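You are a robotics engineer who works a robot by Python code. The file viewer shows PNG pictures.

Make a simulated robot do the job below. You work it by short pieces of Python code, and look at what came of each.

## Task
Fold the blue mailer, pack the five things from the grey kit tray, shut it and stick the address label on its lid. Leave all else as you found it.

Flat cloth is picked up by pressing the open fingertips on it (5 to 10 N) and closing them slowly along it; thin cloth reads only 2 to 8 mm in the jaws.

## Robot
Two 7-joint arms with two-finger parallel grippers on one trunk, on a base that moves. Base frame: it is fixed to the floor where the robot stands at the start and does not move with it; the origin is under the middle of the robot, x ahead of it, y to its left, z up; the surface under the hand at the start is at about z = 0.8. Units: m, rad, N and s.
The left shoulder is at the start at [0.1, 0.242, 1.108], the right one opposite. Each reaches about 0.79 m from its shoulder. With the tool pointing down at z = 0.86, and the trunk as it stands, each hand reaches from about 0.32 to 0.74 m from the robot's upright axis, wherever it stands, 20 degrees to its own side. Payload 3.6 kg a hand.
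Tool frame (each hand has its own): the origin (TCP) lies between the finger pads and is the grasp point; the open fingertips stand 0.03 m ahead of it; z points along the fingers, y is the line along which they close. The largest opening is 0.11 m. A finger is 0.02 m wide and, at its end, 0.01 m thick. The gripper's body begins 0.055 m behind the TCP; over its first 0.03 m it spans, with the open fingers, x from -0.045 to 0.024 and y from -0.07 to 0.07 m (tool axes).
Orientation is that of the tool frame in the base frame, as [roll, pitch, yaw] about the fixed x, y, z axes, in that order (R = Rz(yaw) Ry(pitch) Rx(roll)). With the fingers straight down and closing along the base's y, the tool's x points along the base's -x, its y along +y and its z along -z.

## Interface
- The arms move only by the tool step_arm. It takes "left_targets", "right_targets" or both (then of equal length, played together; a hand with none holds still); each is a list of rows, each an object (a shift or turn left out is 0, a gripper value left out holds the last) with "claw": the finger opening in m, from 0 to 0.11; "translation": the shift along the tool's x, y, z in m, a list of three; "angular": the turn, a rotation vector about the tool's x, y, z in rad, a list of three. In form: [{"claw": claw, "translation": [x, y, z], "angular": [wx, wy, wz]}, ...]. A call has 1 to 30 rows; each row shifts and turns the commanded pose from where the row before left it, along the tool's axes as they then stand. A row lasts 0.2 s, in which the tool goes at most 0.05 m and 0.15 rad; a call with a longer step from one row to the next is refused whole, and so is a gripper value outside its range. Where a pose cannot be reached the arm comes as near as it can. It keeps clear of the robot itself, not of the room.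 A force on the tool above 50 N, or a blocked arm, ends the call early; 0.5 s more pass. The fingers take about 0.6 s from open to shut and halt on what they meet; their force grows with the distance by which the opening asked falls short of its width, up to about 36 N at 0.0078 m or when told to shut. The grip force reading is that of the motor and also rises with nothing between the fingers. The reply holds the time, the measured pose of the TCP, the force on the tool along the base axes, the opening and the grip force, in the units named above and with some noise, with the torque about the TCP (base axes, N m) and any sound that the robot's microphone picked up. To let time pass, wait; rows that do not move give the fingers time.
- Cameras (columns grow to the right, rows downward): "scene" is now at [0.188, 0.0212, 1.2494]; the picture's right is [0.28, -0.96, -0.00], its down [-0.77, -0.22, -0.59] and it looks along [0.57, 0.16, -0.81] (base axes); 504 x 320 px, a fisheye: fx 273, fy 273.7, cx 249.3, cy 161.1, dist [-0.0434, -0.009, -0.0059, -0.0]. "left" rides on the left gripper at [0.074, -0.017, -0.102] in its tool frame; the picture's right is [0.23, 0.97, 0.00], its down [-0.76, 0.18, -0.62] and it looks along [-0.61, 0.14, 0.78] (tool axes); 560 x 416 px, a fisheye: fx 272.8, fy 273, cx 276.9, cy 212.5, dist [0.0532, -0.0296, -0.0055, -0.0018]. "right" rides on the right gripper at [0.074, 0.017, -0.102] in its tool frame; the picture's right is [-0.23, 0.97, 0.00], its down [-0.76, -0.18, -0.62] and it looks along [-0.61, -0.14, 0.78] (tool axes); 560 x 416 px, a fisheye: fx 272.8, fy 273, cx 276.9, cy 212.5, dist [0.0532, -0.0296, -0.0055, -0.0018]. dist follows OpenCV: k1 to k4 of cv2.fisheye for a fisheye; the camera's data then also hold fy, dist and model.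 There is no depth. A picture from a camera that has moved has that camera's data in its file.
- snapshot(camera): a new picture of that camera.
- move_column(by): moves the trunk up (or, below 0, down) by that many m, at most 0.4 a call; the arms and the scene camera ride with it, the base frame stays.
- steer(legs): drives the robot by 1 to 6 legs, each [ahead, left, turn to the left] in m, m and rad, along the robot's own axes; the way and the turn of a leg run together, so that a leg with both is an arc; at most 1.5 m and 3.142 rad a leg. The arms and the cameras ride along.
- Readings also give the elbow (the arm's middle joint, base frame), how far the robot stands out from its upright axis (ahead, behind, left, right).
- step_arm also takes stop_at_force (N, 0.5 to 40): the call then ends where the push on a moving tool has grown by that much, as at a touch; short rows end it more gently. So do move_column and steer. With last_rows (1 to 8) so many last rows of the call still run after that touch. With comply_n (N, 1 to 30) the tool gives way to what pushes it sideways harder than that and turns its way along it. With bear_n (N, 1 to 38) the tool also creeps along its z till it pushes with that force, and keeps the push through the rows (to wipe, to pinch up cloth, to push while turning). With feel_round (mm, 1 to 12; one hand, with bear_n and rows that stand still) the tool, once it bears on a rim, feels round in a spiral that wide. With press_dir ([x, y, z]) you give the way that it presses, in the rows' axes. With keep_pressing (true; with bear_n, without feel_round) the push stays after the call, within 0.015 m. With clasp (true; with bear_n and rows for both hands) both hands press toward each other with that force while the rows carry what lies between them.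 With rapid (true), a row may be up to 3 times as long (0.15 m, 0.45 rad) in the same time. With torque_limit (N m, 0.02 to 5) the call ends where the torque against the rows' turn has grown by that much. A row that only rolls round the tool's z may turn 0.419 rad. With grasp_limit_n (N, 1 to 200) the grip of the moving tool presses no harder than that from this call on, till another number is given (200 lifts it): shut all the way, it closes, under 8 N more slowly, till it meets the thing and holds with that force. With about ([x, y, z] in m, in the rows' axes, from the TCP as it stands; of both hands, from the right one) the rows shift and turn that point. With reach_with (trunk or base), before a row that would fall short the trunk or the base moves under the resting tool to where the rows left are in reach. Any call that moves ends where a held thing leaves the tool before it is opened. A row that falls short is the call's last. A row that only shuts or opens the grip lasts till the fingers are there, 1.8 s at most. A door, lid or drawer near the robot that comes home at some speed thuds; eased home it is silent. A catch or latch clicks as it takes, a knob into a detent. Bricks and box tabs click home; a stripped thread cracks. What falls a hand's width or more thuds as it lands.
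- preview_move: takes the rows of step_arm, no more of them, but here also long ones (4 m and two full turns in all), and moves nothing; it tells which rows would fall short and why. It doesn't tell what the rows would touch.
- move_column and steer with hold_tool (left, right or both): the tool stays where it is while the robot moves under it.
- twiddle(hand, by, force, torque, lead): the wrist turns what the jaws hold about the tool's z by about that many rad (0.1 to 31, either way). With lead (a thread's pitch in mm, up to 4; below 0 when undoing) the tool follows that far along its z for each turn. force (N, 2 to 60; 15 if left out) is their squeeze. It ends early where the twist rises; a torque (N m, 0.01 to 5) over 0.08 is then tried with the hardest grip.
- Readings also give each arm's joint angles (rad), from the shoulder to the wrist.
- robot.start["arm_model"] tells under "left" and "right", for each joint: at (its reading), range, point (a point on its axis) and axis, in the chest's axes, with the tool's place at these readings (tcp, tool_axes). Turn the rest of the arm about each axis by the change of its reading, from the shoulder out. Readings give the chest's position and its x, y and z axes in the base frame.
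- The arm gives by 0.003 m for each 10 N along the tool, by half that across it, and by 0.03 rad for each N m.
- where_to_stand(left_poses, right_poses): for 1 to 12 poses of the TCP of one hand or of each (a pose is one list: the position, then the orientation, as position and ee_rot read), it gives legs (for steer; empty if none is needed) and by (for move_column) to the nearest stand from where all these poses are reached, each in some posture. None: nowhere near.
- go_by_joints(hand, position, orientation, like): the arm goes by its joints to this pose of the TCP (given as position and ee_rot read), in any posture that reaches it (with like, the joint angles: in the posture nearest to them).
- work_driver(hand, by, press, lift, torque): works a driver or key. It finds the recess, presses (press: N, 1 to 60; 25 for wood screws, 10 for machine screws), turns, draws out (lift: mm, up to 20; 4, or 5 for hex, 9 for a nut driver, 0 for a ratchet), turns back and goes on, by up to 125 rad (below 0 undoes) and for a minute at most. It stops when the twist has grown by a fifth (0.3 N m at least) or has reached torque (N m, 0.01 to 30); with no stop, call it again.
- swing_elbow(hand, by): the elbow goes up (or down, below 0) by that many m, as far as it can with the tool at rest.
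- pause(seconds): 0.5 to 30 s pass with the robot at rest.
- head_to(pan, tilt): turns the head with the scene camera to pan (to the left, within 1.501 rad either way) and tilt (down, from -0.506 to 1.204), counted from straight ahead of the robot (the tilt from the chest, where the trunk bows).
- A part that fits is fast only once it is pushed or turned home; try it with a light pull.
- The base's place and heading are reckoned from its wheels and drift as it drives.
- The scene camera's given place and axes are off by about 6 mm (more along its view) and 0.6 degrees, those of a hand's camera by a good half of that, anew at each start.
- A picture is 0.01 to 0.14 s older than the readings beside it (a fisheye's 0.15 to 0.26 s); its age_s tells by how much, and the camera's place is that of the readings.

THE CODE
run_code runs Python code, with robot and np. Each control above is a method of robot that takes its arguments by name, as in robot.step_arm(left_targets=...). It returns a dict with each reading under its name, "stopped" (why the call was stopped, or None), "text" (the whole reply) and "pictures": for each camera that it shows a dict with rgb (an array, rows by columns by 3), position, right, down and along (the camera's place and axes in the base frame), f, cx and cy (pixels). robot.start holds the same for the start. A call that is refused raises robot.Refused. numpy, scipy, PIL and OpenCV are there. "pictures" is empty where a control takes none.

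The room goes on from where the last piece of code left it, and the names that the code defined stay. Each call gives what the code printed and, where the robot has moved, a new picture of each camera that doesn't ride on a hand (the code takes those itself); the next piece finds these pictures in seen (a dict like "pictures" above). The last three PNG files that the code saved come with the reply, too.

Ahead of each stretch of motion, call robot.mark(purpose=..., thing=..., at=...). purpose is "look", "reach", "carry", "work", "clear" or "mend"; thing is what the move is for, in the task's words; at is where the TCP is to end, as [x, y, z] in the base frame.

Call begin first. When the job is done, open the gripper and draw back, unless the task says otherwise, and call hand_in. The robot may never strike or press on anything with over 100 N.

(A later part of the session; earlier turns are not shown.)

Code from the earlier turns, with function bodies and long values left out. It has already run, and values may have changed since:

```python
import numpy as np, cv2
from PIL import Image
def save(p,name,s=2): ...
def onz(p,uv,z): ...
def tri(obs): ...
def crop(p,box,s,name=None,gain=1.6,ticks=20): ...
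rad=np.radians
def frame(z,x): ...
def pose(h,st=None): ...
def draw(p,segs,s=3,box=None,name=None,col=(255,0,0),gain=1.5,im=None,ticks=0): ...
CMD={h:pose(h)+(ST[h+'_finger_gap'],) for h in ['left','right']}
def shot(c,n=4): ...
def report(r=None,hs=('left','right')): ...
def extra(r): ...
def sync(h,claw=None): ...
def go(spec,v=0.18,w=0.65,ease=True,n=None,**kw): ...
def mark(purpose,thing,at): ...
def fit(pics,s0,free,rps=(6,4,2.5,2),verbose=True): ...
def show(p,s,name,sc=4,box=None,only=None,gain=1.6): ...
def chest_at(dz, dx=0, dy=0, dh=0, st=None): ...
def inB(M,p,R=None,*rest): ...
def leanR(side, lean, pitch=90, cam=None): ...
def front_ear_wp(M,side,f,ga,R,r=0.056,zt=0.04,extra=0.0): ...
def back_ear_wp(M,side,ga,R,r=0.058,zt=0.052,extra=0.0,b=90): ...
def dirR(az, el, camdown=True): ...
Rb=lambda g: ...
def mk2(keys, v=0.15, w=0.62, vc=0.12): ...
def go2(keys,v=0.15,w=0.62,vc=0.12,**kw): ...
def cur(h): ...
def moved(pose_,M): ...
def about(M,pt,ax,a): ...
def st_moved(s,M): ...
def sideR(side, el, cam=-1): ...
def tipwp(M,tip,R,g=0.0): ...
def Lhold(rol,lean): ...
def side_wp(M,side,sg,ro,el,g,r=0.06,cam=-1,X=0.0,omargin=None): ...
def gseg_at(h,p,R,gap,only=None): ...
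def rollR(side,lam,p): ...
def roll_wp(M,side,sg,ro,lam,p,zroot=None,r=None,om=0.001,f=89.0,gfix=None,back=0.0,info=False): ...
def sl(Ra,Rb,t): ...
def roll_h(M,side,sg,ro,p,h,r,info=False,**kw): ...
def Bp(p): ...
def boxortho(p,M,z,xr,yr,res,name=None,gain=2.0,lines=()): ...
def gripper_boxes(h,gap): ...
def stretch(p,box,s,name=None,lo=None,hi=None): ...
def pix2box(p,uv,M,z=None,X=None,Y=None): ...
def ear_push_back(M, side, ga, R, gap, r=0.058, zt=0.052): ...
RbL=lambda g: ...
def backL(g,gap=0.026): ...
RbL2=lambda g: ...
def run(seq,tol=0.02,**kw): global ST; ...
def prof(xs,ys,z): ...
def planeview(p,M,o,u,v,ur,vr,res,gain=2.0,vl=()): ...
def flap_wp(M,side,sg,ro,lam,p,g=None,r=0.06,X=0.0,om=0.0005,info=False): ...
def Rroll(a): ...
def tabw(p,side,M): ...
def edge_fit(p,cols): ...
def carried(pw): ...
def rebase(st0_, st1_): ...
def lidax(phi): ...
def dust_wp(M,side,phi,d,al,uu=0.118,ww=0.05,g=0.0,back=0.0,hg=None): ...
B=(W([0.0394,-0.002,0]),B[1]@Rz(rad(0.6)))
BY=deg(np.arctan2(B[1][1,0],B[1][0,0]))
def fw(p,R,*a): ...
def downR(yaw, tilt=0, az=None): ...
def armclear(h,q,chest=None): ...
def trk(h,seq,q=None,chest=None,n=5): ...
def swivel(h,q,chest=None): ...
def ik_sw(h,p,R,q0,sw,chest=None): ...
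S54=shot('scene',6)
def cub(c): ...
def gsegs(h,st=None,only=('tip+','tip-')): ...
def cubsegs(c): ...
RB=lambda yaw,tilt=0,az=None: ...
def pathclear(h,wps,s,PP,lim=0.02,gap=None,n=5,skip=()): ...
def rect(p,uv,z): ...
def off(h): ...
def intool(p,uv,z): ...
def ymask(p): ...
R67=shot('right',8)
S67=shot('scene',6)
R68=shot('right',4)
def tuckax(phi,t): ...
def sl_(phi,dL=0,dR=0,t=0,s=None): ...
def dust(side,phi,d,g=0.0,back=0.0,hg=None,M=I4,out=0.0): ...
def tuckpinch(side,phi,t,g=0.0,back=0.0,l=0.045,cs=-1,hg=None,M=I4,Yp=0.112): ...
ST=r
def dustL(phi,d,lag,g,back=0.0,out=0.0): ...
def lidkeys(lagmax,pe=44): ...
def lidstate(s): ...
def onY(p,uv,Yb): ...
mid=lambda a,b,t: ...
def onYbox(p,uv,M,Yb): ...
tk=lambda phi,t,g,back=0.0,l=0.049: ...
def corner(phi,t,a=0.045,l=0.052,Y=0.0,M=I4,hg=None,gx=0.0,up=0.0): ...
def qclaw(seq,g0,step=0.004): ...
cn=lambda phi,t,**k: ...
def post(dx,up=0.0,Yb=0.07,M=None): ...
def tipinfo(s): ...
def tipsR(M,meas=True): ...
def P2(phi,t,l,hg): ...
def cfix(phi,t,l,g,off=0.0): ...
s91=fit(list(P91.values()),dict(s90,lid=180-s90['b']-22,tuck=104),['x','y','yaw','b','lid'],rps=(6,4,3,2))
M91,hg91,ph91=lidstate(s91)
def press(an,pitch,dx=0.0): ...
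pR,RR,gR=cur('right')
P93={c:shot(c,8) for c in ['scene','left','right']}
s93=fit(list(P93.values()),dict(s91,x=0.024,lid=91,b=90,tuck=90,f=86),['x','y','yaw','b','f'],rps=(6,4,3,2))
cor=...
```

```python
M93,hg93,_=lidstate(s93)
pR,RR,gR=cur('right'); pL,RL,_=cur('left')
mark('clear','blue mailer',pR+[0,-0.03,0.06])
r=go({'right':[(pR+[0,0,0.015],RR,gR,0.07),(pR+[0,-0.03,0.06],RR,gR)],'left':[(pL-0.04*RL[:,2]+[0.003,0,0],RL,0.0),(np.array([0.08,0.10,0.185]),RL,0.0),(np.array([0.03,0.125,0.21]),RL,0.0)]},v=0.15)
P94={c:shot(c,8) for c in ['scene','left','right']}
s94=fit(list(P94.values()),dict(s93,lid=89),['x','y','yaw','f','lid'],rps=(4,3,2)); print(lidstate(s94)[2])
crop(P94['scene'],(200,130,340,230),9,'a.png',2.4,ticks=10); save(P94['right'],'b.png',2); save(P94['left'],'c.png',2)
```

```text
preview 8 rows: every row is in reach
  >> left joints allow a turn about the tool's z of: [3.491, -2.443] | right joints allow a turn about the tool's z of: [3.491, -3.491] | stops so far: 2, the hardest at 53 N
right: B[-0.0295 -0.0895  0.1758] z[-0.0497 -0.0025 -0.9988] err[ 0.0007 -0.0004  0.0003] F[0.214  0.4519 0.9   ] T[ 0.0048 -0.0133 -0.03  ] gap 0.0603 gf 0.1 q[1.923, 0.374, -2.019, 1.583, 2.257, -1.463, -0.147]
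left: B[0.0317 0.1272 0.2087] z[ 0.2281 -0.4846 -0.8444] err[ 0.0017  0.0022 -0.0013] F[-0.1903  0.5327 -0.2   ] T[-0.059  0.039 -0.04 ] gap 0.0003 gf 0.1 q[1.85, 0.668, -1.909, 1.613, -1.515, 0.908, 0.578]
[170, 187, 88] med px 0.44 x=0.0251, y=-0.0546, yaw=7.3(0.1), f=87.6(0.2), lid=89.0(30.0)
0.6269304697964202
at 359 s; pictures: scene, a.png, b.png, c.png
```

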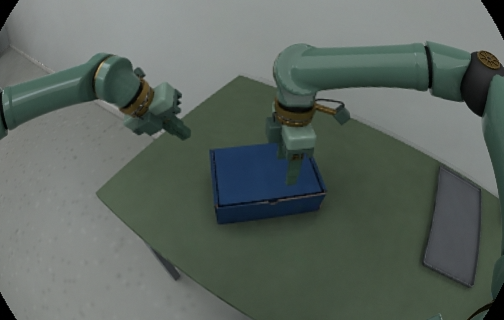

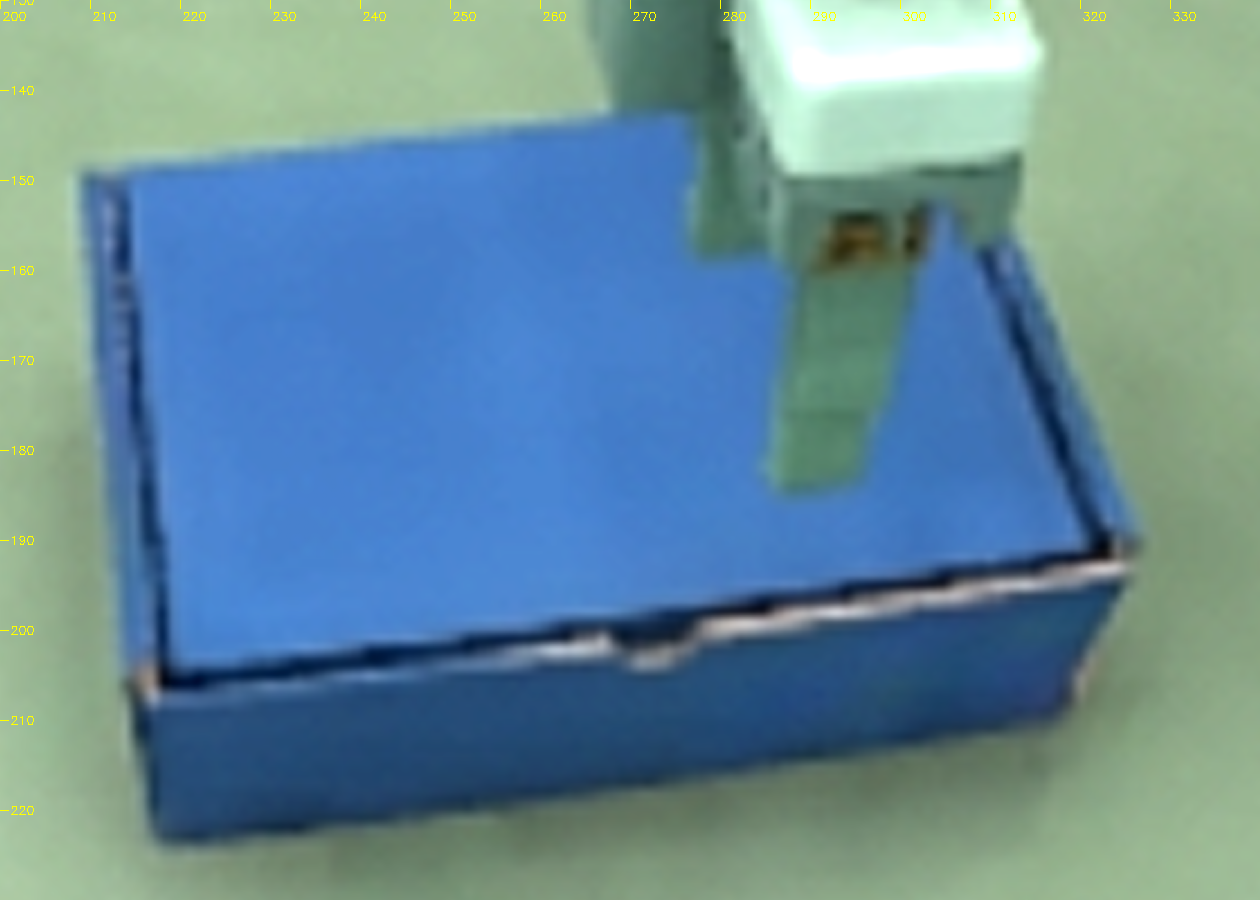

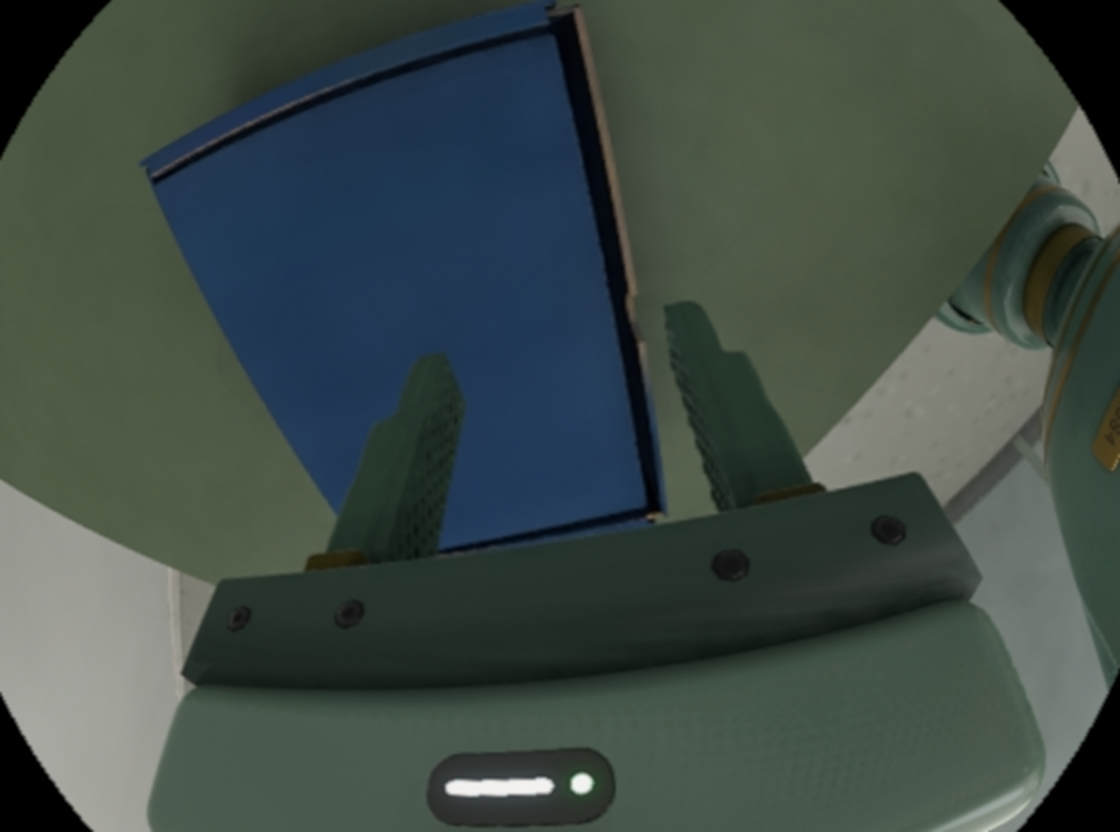

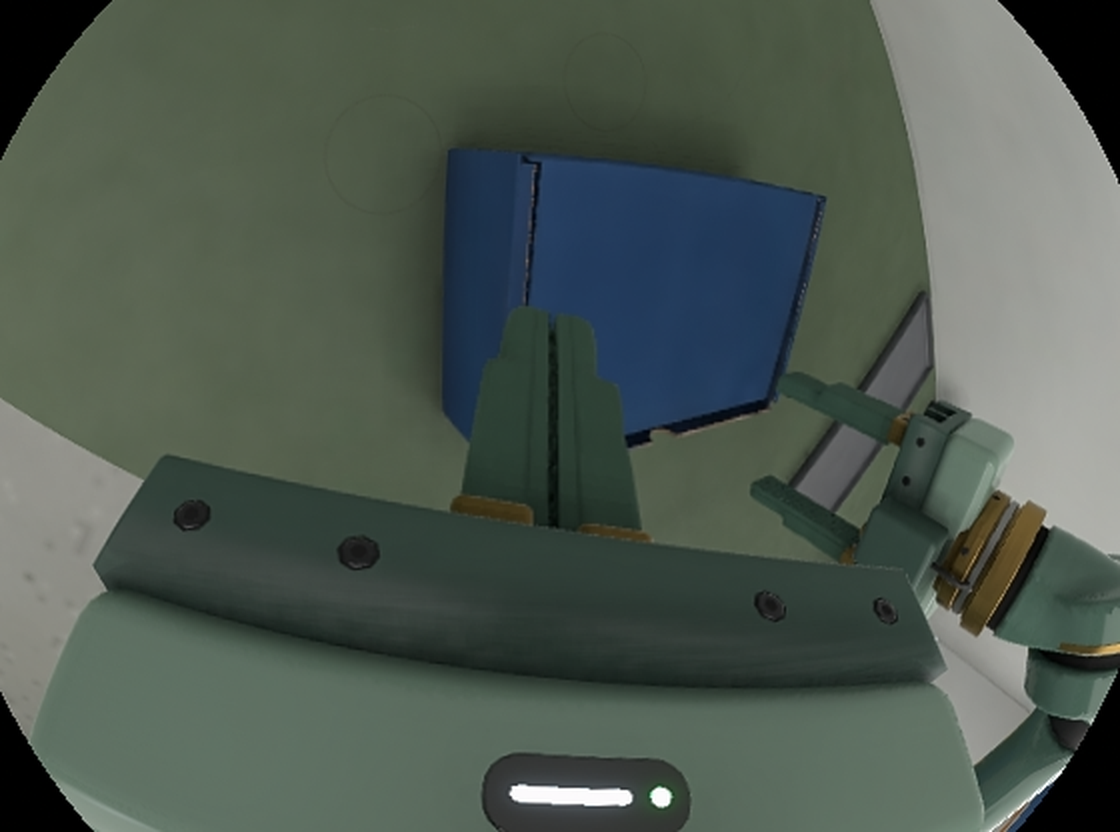

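```python
def horR(az,el,side=-1):
    z=np.array([np.cos(rad(az))*np.cos(rad(el)),np.sin(rad(az))*np.cos(rad(el)),-np.sin(rad(el))]); return frame(z,side*np.array([-np.sin(rad(az)),np.cos(rad(az)),0]))
def byw(w,az,el,g,side): R=horR(az,el,side); return fw(np.array(w)+0.19*R[:,2],R,g)
la=np.array([np.cos(rad(-10.6)),np.sin(rad(-10.6)),0]); lb=np.array([-la[1],la[0],0]); LNL=np.array([0.7764,-0.3067,0.875])
AZ=-72; Rl=horR(AZ,2); tipc=LNL+0.0125*la-0.021*lb; tl=tipc-0.03*Rl[:,2]; print(tl)
ch=chest_at(-0.06); q0=np.array(ST['right_joint angles'])
for side in [-1,1]:
    Rl=horR(AZ,2,side); print('camera side',side)
    wp=[byw((0.70,0.40,1.14),-15,72,0.05,side),byw((0.76,0.21,1.08),-48,46,0.04,side),byw((0.745,0.03,1.0),-67,18,0.036,side),fw(tl-0.06*Rl[:,2]+[0,0,0.06],Rl,0.036)]
    o=trk('right',wp,q0,n=6)
    Rb=horR(BY+7.3+(AZ+100.6),3,side); pb=inB(M93,(-0.056,-0.047,0.102))[0]
    o=trk('right',[fw(tl-0.06*Rl[:,2],Rl),fw(tl,Rl),fw(tl+[-0.02,0.02,0.05],Rl),byw((0.70,0.02,0.96),-45,5,0,side),byw((0.66,0.14,0.96),0,5,0,side),byw((0.58,0.26,0.95),38,5,0,side),(pb+[0,0,0.03],B[1].T@Rb),(pb,B[1].T@Rb)],o[-1],chest=ch,n=6)
```

```text
[ 0.7756 -0.3011  0.876 ]
camera side -1
   [ 2.02  0.64 -2.27  1.65  1.83 -1.29  0.54] err 0.0 elbow [0.61  0.159 1.273] d 0.45 sheet 0.349
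   [ 2.06  0.97 -2.56  1.54  1.4  -1.39  0.95] err 0.0 elbow [0.584 0.057 1.251] d 0.472 sheet 0.296
   [ 1.84  1.25 -2.57  1.3   1.   -1.56  1.22] err 0.0 elbow [ 0.54  -0.014  1.199] d 0.513 sheet 0.216
   [ 1.58  1.31 -2.57  1.13  0.85 -1.59  1.47] err 0.0 elbow [ 0.521 -0.03   1.171] d 0.538 sheet 0.181
   [ 1.65  1.38 -2.55  1.18  0.8  -1.6   1.48] err 0.0 elbow [ 0.524 -0.031  1.113] d 0.532 sheet 0.16
   [ 1.41  1.25 -2.57  0.79  0.85 -1.22  1.38] err 0.0 elbow [ 0.542 -0.008  1.084] d 0.576 sheet 0.184
   [ 1.78  1.56 -2.44  1.19  0.6  -1.53  1.24] err 0.0 elbow [ 0.483 -0.062  1.124] d 0.529 sheet 0.115
   [ 1.88  1.59 -2.31  1.6   0.32 -1.52  1.07] err 0.0 elbow [ 0.48  -0.064  1.128] d 0.461 sheet 0.114
   [ 1.87  1.45 -2.33  1.92 -0.16 -1.26  1.01] err 0.0 elbow [ 0.514 -0.041  1.132] d 0.392 sheet 0.152
   [ 1.77  1.13 -2.36  2.18 -0.42 -1.27  1.01] err 0.0 elbow [0.581 0.031 1.127] d 0.329 sheet 0.24
   [ 1.72  0.82 -2.33  2.19 -0.55 -1.22  1.01] err 0.0 elbow [0.621 0.117 1.116] d 0.328 sheet 0.305
   [ 1.63  0.79 -2.33  2.11 -0.61 -1.25  1.06] err 0.0 elbow [0.62  0.126 1.097] d 0.348 sheet 0.308
camera side 1
   [ 1.7   0.76 -1.78  1.65  1.73 -1.66 -2.53] err 0.0 elbow [0.612 0.131 1.201] d 0.45 sheet 0.325
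   [ 1.66  1.13 -1.92  1.54  1.29 -1.66 -2.26] err 0.0 elbow [0.568 0.024 1.19 ] d 0.472 sheet 0.248
   [ 1.51  1.34 -2.08  1.3   0.89 -1.63 -2.01] err 0.0 elbow [ 0.522 -0.03   1.175] d 0.513 sheet 0.184
   [ 1.34  1.37 -2.2   1.13  0.76 -1.62 -1.74] err 0.0 elbow [ 0.507 -0.041  1.161] d 0.538 sheet 0.16
   [ 1.37  1.43 -2.18  1.18  0.73 -1.63 -1.73] err 0.0 elbow [ 0.511 -0.04   1.105] d 0.532 sheet 0.143
   [ 1.25  1.3  -2.23  0.79  0.72 -1.26 -1.83] err 0.0 elbow [ 0.53  -0.018  1.079] d 0.576 sheet 0.167
   [ 1.47  1.56 -2.11  1.19  0.6  -1.53 -1.91] err 0.0 elbow [ 0.483 -0.062  1.124] d 0.529 sheet 0.114
   [ 1.56  1.58 -2.    1.6   0.32 -1.52 -2.07] err 0.0 elbow [ 0.481 -0.064  1.13 ] d 0.461 sheet 0.115
   [ 1.57  1.48 -2.01  1.92 -0.18 -1.23 -2.18] err 0.0 elbow [ 0.508 -0.045  1.123] d 0.392 sheet 0.143
   [ 1.53  1.2  -2.07  2.18 -0.45 -1.16 -2.27] err 0.0 elbow [0.565 0.014 1.102] d 0.329 sheet 0.216
   [ 1.52  0.92 -2.09  2.19 -0.6  -1.06 -2.31] err 0.0 elbow [0.606 0.09  1.083] d 0.328 sheet 0.283
   [ 1.45  0.88 -2.1   2.11 -0.68 -1.09 -2.24] err 0.0 elbow [0.605 0.098 1.066] d 0.348 sheet 0.286
at 359 s; pictures: none, as the robot has not moved
```

```python
mark('look','address label',cur('right')[0])
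r=robot.head_to(pan=-0.72,tilt=0.80); ST=r
side=-1; Rl=horR(AZ,2,side)
robot.mark(purpose='reach',thing='address label',at=[float(v) for v in tl])
wp=[byw((0.70,0.40,1.14),-15,72,0.05,side),byw((0.76,0.21,1.08),-48,46,0.04,side),byw((0.748,0.03,1.0),-67,18,0.036,side),fw(tl-0.055*Rl[:,2]+[0,0,0.062],Rl,0.036)]
r=go({'right':wp},v=0.22,w=0.65); print(ST['right_elbow'],armclear('right',np.array(ST['right_joint angles'])))
R95=shot('right',6); S95=shot('scene',6); save(R95,'a.png',2)
```

```text
preview 23 rows: every row is in reach
  >> right joints allow a turn about the tool's z of: [1.571, -4.363] | stops so far: 2, the hardest at 53 N
right: B[-0.2318 -0.8393  0.1406] z[-0.1235 -0.9918 -0.0342] err[ 0.0018 -0.0004 -0.0002] F[0.9227 0.7802 0.    ] T[-0.0319  0.0262  0.01  ] gap 0.0357 gf 0.1 q[1.372, 1.37, -2.234, 1.117, 0.752, -1.602, 1.381]
[0.5074, -0.0428, 1.1616] 0.15933891190299607
at 366 s; pictures: scene, a.png
```

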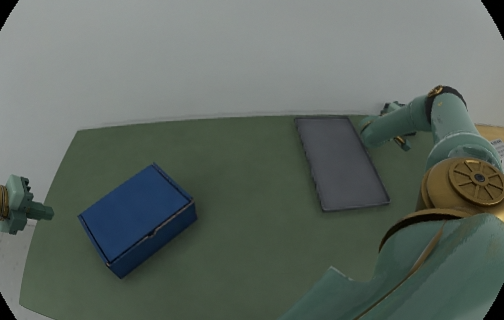

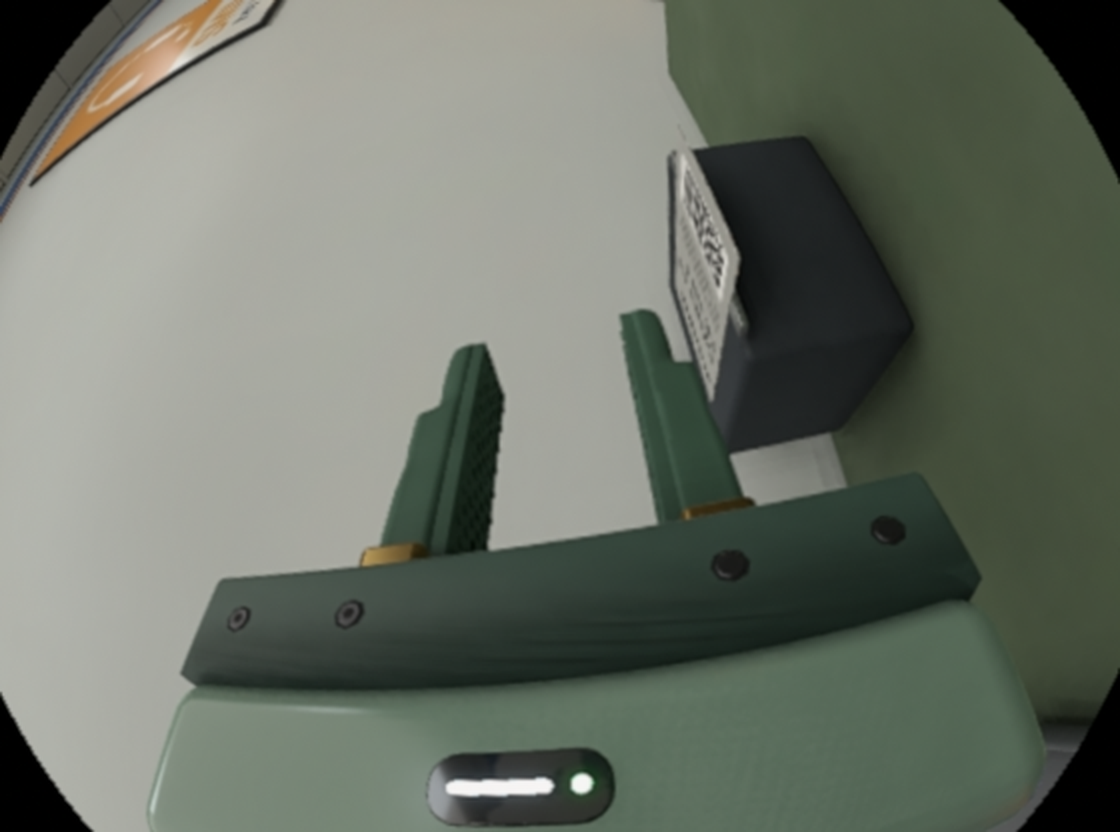

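```python
r=robot.move_column(by=-0.06); ST=r; extra(r); print(r['stopped']); sync('left'); sync('right'); report(); print(pose('right')[0],ST['right_elbow'],armclear('right',np.array(ST['right_joint angles'])))
R96=shot('right',8); crop(R96,(200,60,400,260),6,'a.png',1.5,ticks=10); crop(R95,(300,55,470,235),6,'b.png',1.5,ticks=10)
```

```text
>> stops so far: 2, the hardest at 53 N
None
left: B[0.0306 0.1265 0.1503] z[ 0.2274 -0.4812 -0.8466] err[0. 0. 0.] F[0.3472 0.4995 0.3   ] T[-0.0138  0.0176 -0.02  ] gap 0.0003 gf 0.1 q[1.662, 0.738, -1.557, 1.71, -1.84, 1.15, 0.623]
right: B[-0.2333 -0.8388  0.0824] z[-0.1245 -0.9916 -0.0352] err[0. 0. 0.] F[0.3519 0.2759 0.1   ] T[ 0.009  -0.0043  0.    ] gap 0.0357 gf 0.1 q[0.613, 1.445, -1.257, 1.176, 0.593, -1.644, 1.299]
[ 0.7589 -0.2486  0.8816] [0.4923, -0.0578, 1.0914] 0.11556114325383607
at 368 s; pictures: scene, a.png, b.png
```

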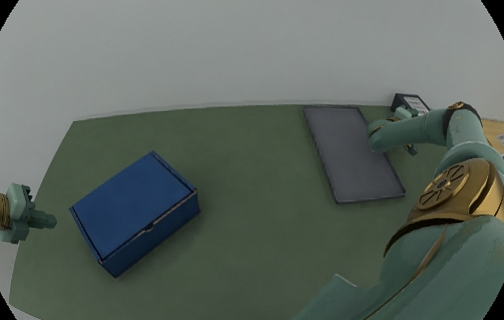

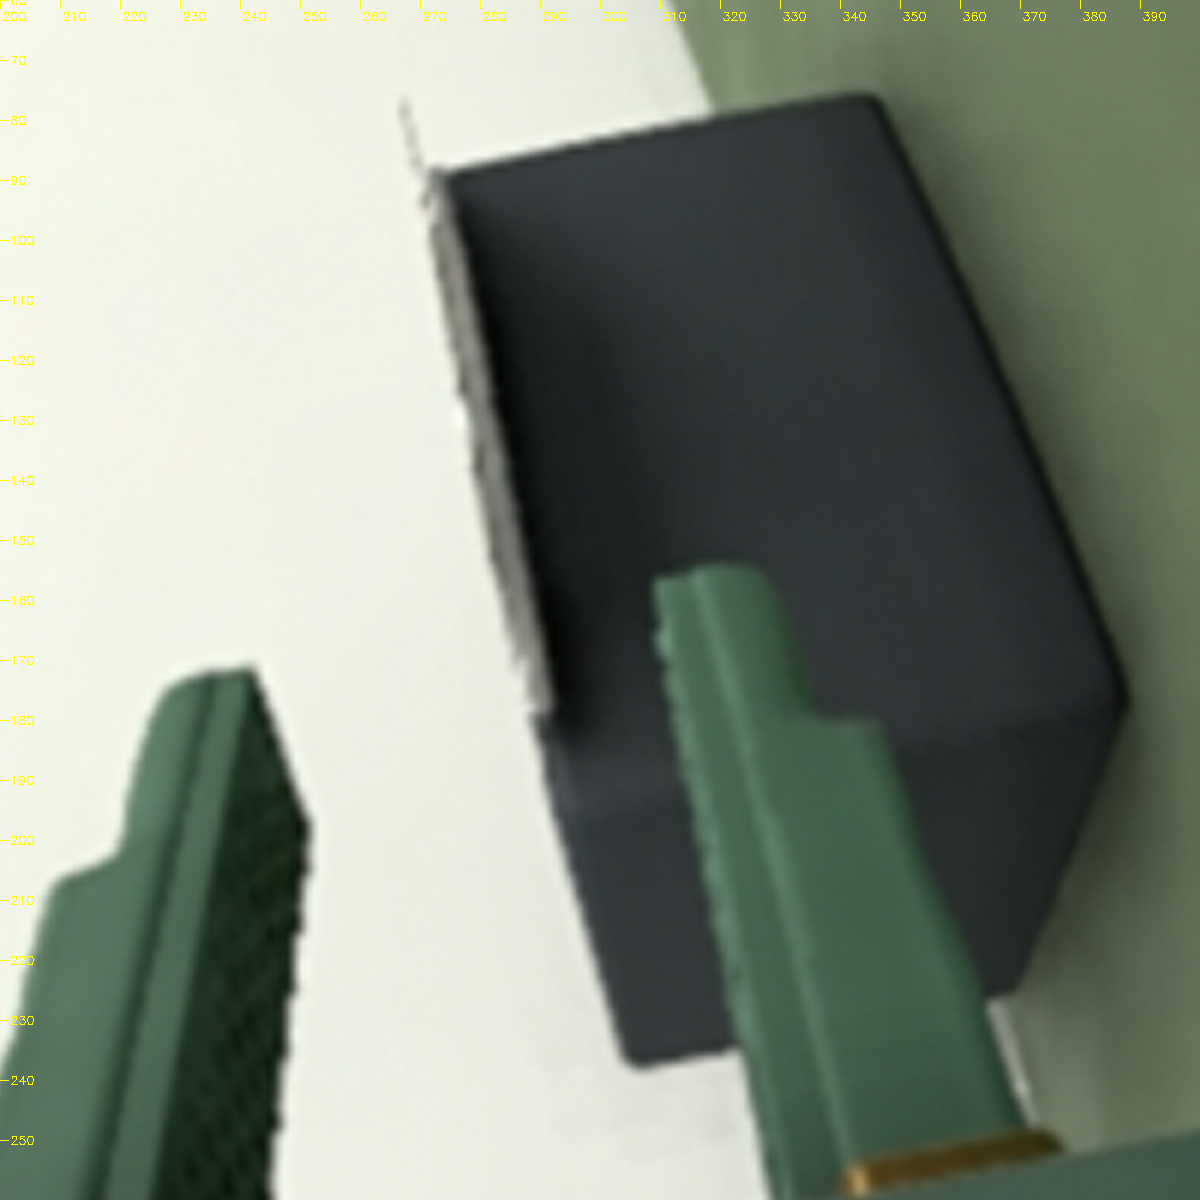

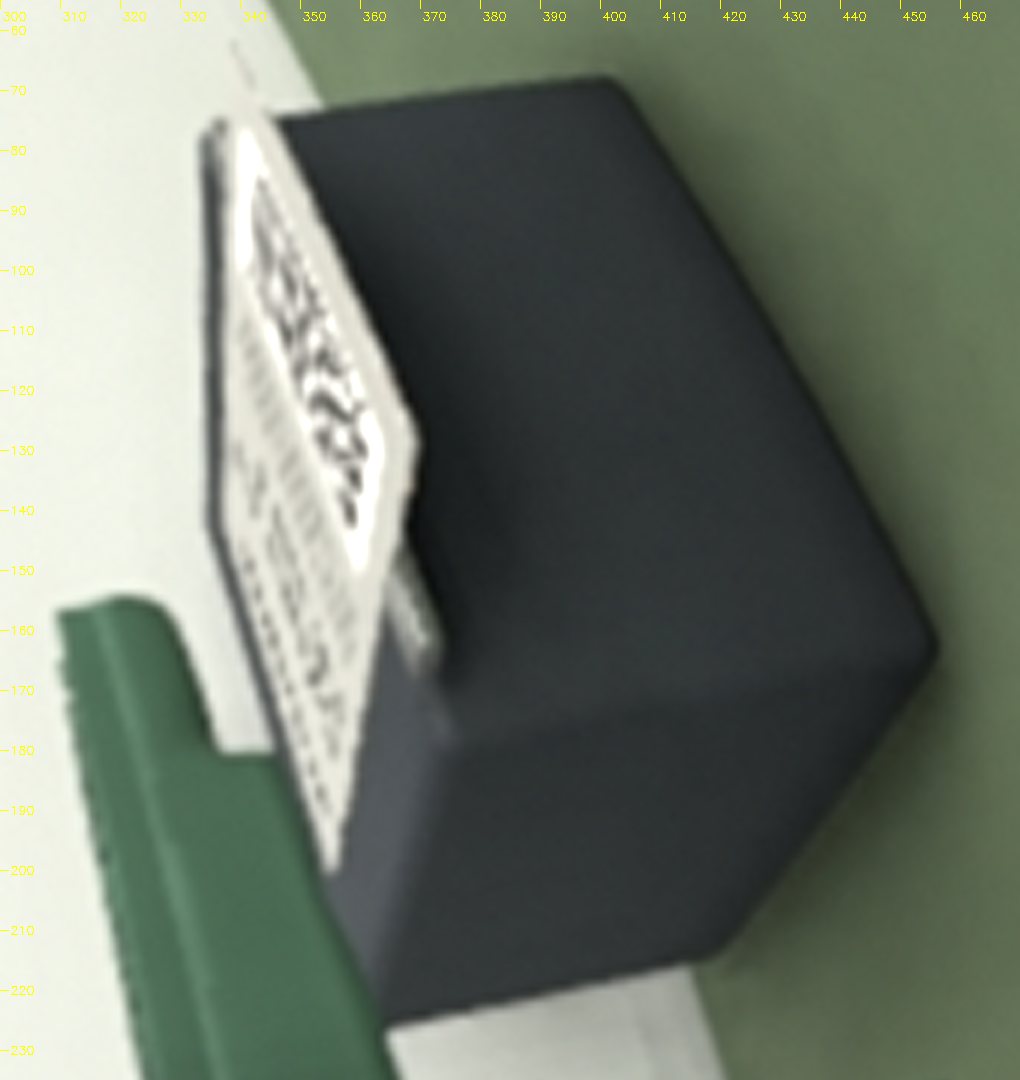

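```python
print(R96['position'],R95['position'])
for k,v in dict(nl=[(R95,(370,128)),(R67,(22,254))],nl2=[(R95,(370,128)),(R96,(278.5,137))],nr=[(R95,(338.8,62)),(R96,(267.2,77))],nr3=[(R95,(338.8,62)),(R96,(267.2,77)),(R67,(8.5,266.5))],bar=[(R95,(372,165)),(R96,(290,177))],bar3=[(R95,(372,165)),(R96,(290,177)),(R67,(47.5,260))],fl=[(R95,(355.3,200.5)),(R67,(111,288.7))],foot=[(R95,(456.5,162.5)),(R96,(388,176)),(R67,(75,197))],top=[(R95,(375,178)),(R96,(294,195)),(R67,(57.5,261))]).items(): print(k,tri(v))
p,R=pose('right'); print('tips',[p+0.03*R[:,2]+s*0.01*R[:,0] for s in (-1,1)])
```

```text
[ 0.6545 -0.1757  0.8693] [ 0.6542 -0.1743  0.9276]
nl (array([ 0.7766, -0.3104,  0.8738]), [array([ 0.6, -0.1]), array([-0.1,  0.4])])
nl2 (array([ 0.7669, -0.3039,  0.8772]), [array([-0.4, -4.5]), array([0.6, 4.5])])
nr (array([ 0.7588, -0.375 ,  0.8774]), [array([0.1, 0.6]), array([-0.2, -0.6])])
nr3 (array([ 0.7623, -0.3809,  0.8761]), [array([-0. ,  1.1]), array([ 1.9, -0.6]), array([-0.8,  1. ])])
bar (array([ 0.7973, -0.2978,  0.8759]), [array([-0.4, -2.3]), array([0.4, 2.4])])
bar3 (array([ 0.8029, -0.3021,  0.8742]), [array([-0.6, -1.7]), array([3.1, 2.4]), array([-1. ,  1.6])])
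fl (array([ 0.885 , -0.3279,  0.876 ]), [array([ 0.4, -0. ]), array([-0. ,  0.3])])
foot (array([ 0.8134, -0.2961,  0.8022]), [array([-1. ,  0.8]), array([ 3. , -0.1]), array([-0.8,  1.2])])
top (array([ 0.8122, -0.2948,  0.8738]), [array([-0.9,  0.9]), array([ 3.1, -0.1]), array([-1.1,  1.4])])
tips [array([ 0.7778, -0.274 ,  0.8805]), array([ 0.7588, -0.2802,  0.8806])]
at 368 s; pictures: none, as the robot has not moved
```

```python
LNL=np.array([0.775,-0.309,0.8757]); AZ=-76; Rl=horR(AZ,1.5,-1); tipc=LNL+0.0105*la-0.024*lb; tl=tipc-0.03*Rl[:,2]; print(tl)
r=go({'right':[fw(tl-0.03*Rl[:,2],Rl,0.034),fw(tl,Rl,0.022)]},v=0.06); print(pose('right')[0],ST['right_elbow'])
R97=shot('right',8)
LC=np.array([LNL,LNL+0.115*la,LNL+0.115*la-0.076*lb,LNL-0.076*lb]); seg=[(LC[i],LC[(i+1)%4]) for i in range(4)]+[(LNL+0.026*la+0.007*lb,LNL+0.026*la-0.083*lb)]
draw(R97,seg+gsegs('right'),5,(190,20,400,270),'a.png',gain=1.5,ticks=10); crop(R97,(190,20,400,270),5,'b.png',1.5,ticks=10)
```

```text
[ 0.7737 -0.3054  0.8765]
preview 6 rows: every row is in reach
  >> right joints allow a turn about the tool's z of: [1.92, -4.189] | stops so far: 2, the hardest at 53 N
right: B[-0.2444 -0.8956  0.0774] z[-0.1983 -0.9799 -0.0202] err[-0.0001  0.0008  0.0001] F[-0.0144  0.6707  0.8   ] T[-0.0171 -0.0362  0.    ] gap 0.022 gf 0.1 q[0.684, 1.276, -1.25, 0.712, 0.473, -1.349, 1.108]
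[ 0.7732 -0.3047  0.8766] [0.5112, -0.0273, 1.0472]
at 370 s; pictures: scene, a.png, b.png
```

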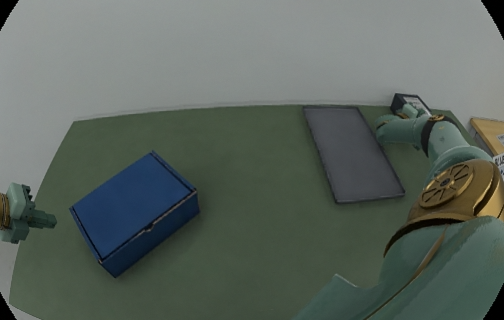

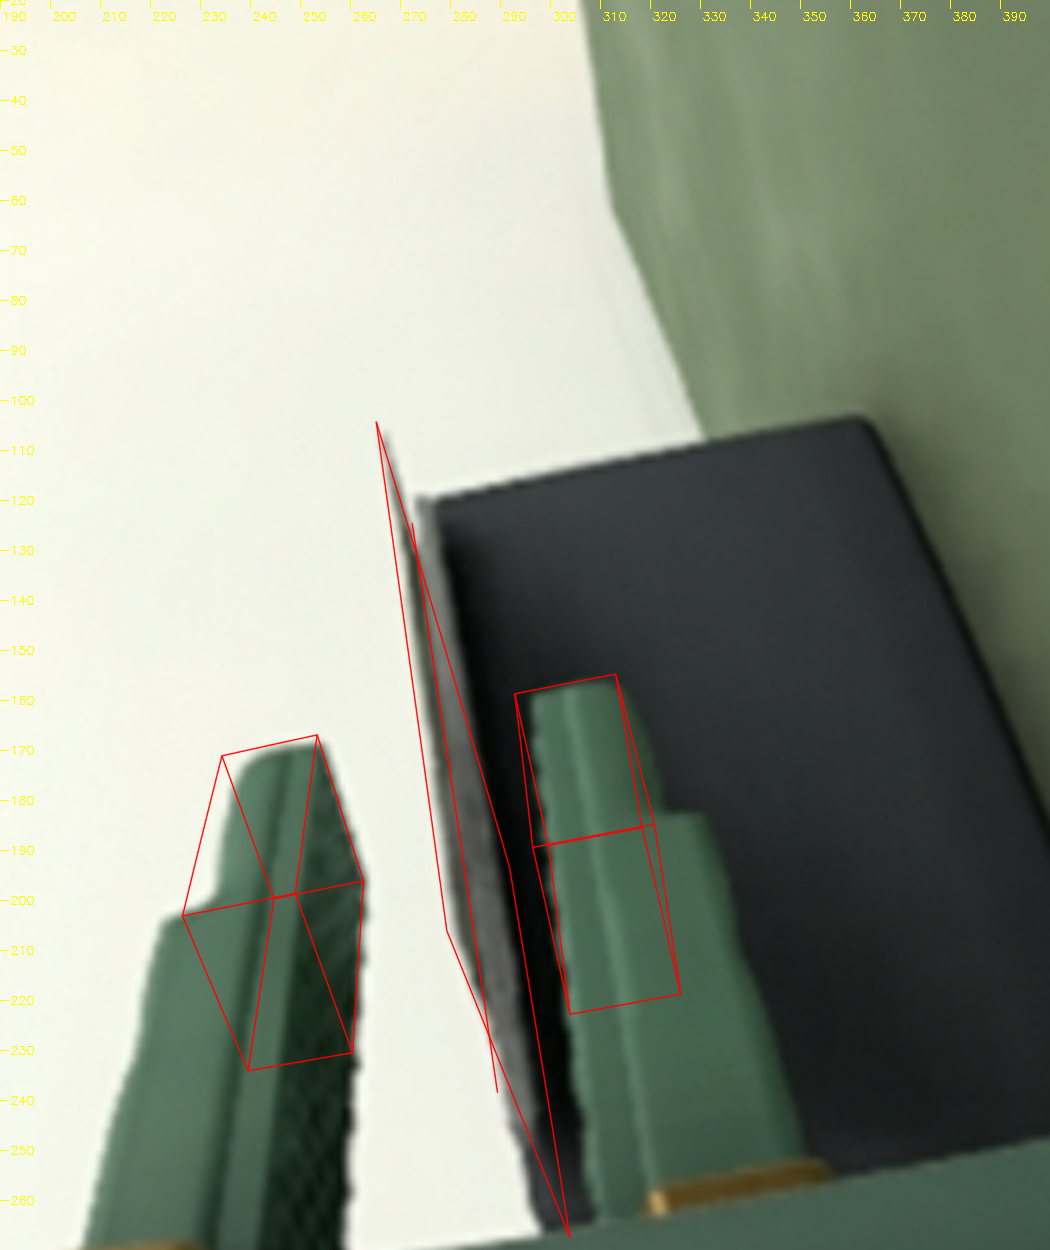

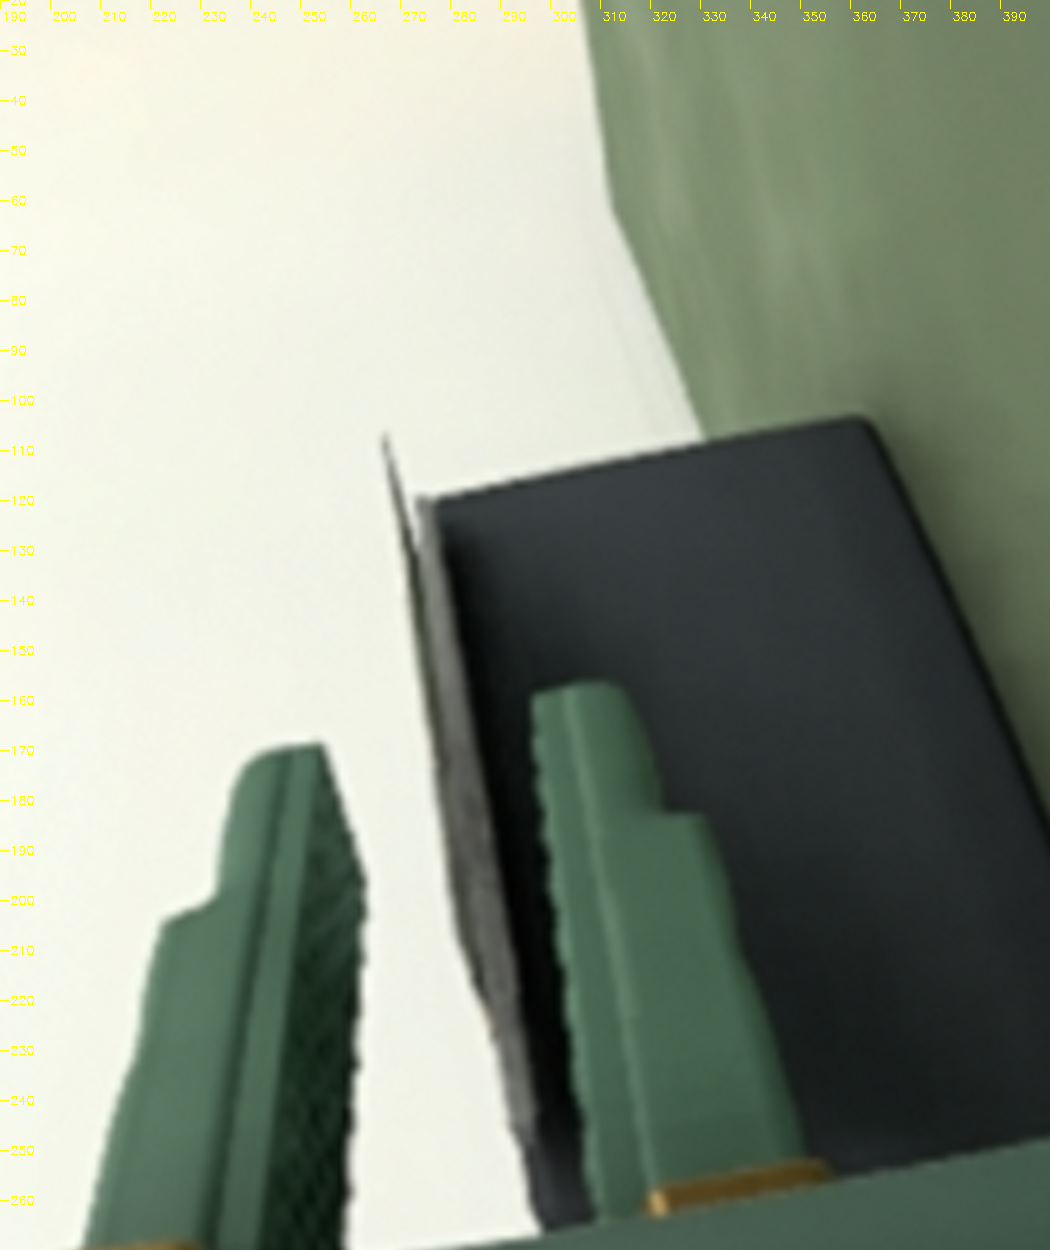

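```python
r=run({'right':[CMD['right'][:2]+(0.0,)]},grasp_limit_n=30); report(hs=['right'])
R98=shot('right',4)
pc,Rc,_=CMD['right']
if r['right_finger_gap']<0.002:
    robot.mark(purpose='work',thing='address label',at=[float(v) for v in pc+[0,0,0.03]])
    r=go({'right':[fw(pc+[0,0,0.022]+0.001*la,Rc,0.0)]},v=0.025,stop_at_force=5)
R99=shot('right',6); S99=shot('scene',6)
Image.fromarray(np.hstack([crop(R98,(190,20,400,280),3.5,None,1.4),crop(R99,(190,20,400,280),3.5,None,1.4)])).save('a.png'); crop(S99,(370,80,450,140),14,'b.png',1.8)
```

```text
>> right joints allow a turn about the tool's z of: [1.92, -4.189] | stops so far: 2, the hardest at 53 N
right: B[-0.2447 -0.8957  0.0774] z[-0.2002 -0.9796 -0.0182] err[-0.0005  0.0008  0.0001] F[ 1.037  -0.3804  1.9   ] T[-0.1108 -0.0471  0.    ] gap 0.0007 gf 14.9 q[0.682, 1.276, -1.25, 0.712, 0.471, -1.353, 1.112]
preview 6 rows: every row is in reach
  >> right joints allow a turn about the tool's z of: [1.92, -4.189] | stops so far: 2, the hardest at 53 N
right: B[-0.2446 -0.8987  0.0985] z[-0.2012 -0.9793 -0.0222] err[-0.0012 -0.0017 -0.0008] F[ 0.3663 -0.3947 -0.7   ] T[ 0.009  -0.0043 -0.04  ] gap 0.0007 gf 15.2 q[0.681, 1.349, -1.23, 0.813, 0.503, -1.395, 1.096]
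at 376 s; pictures: scene, a.png, b.png
```

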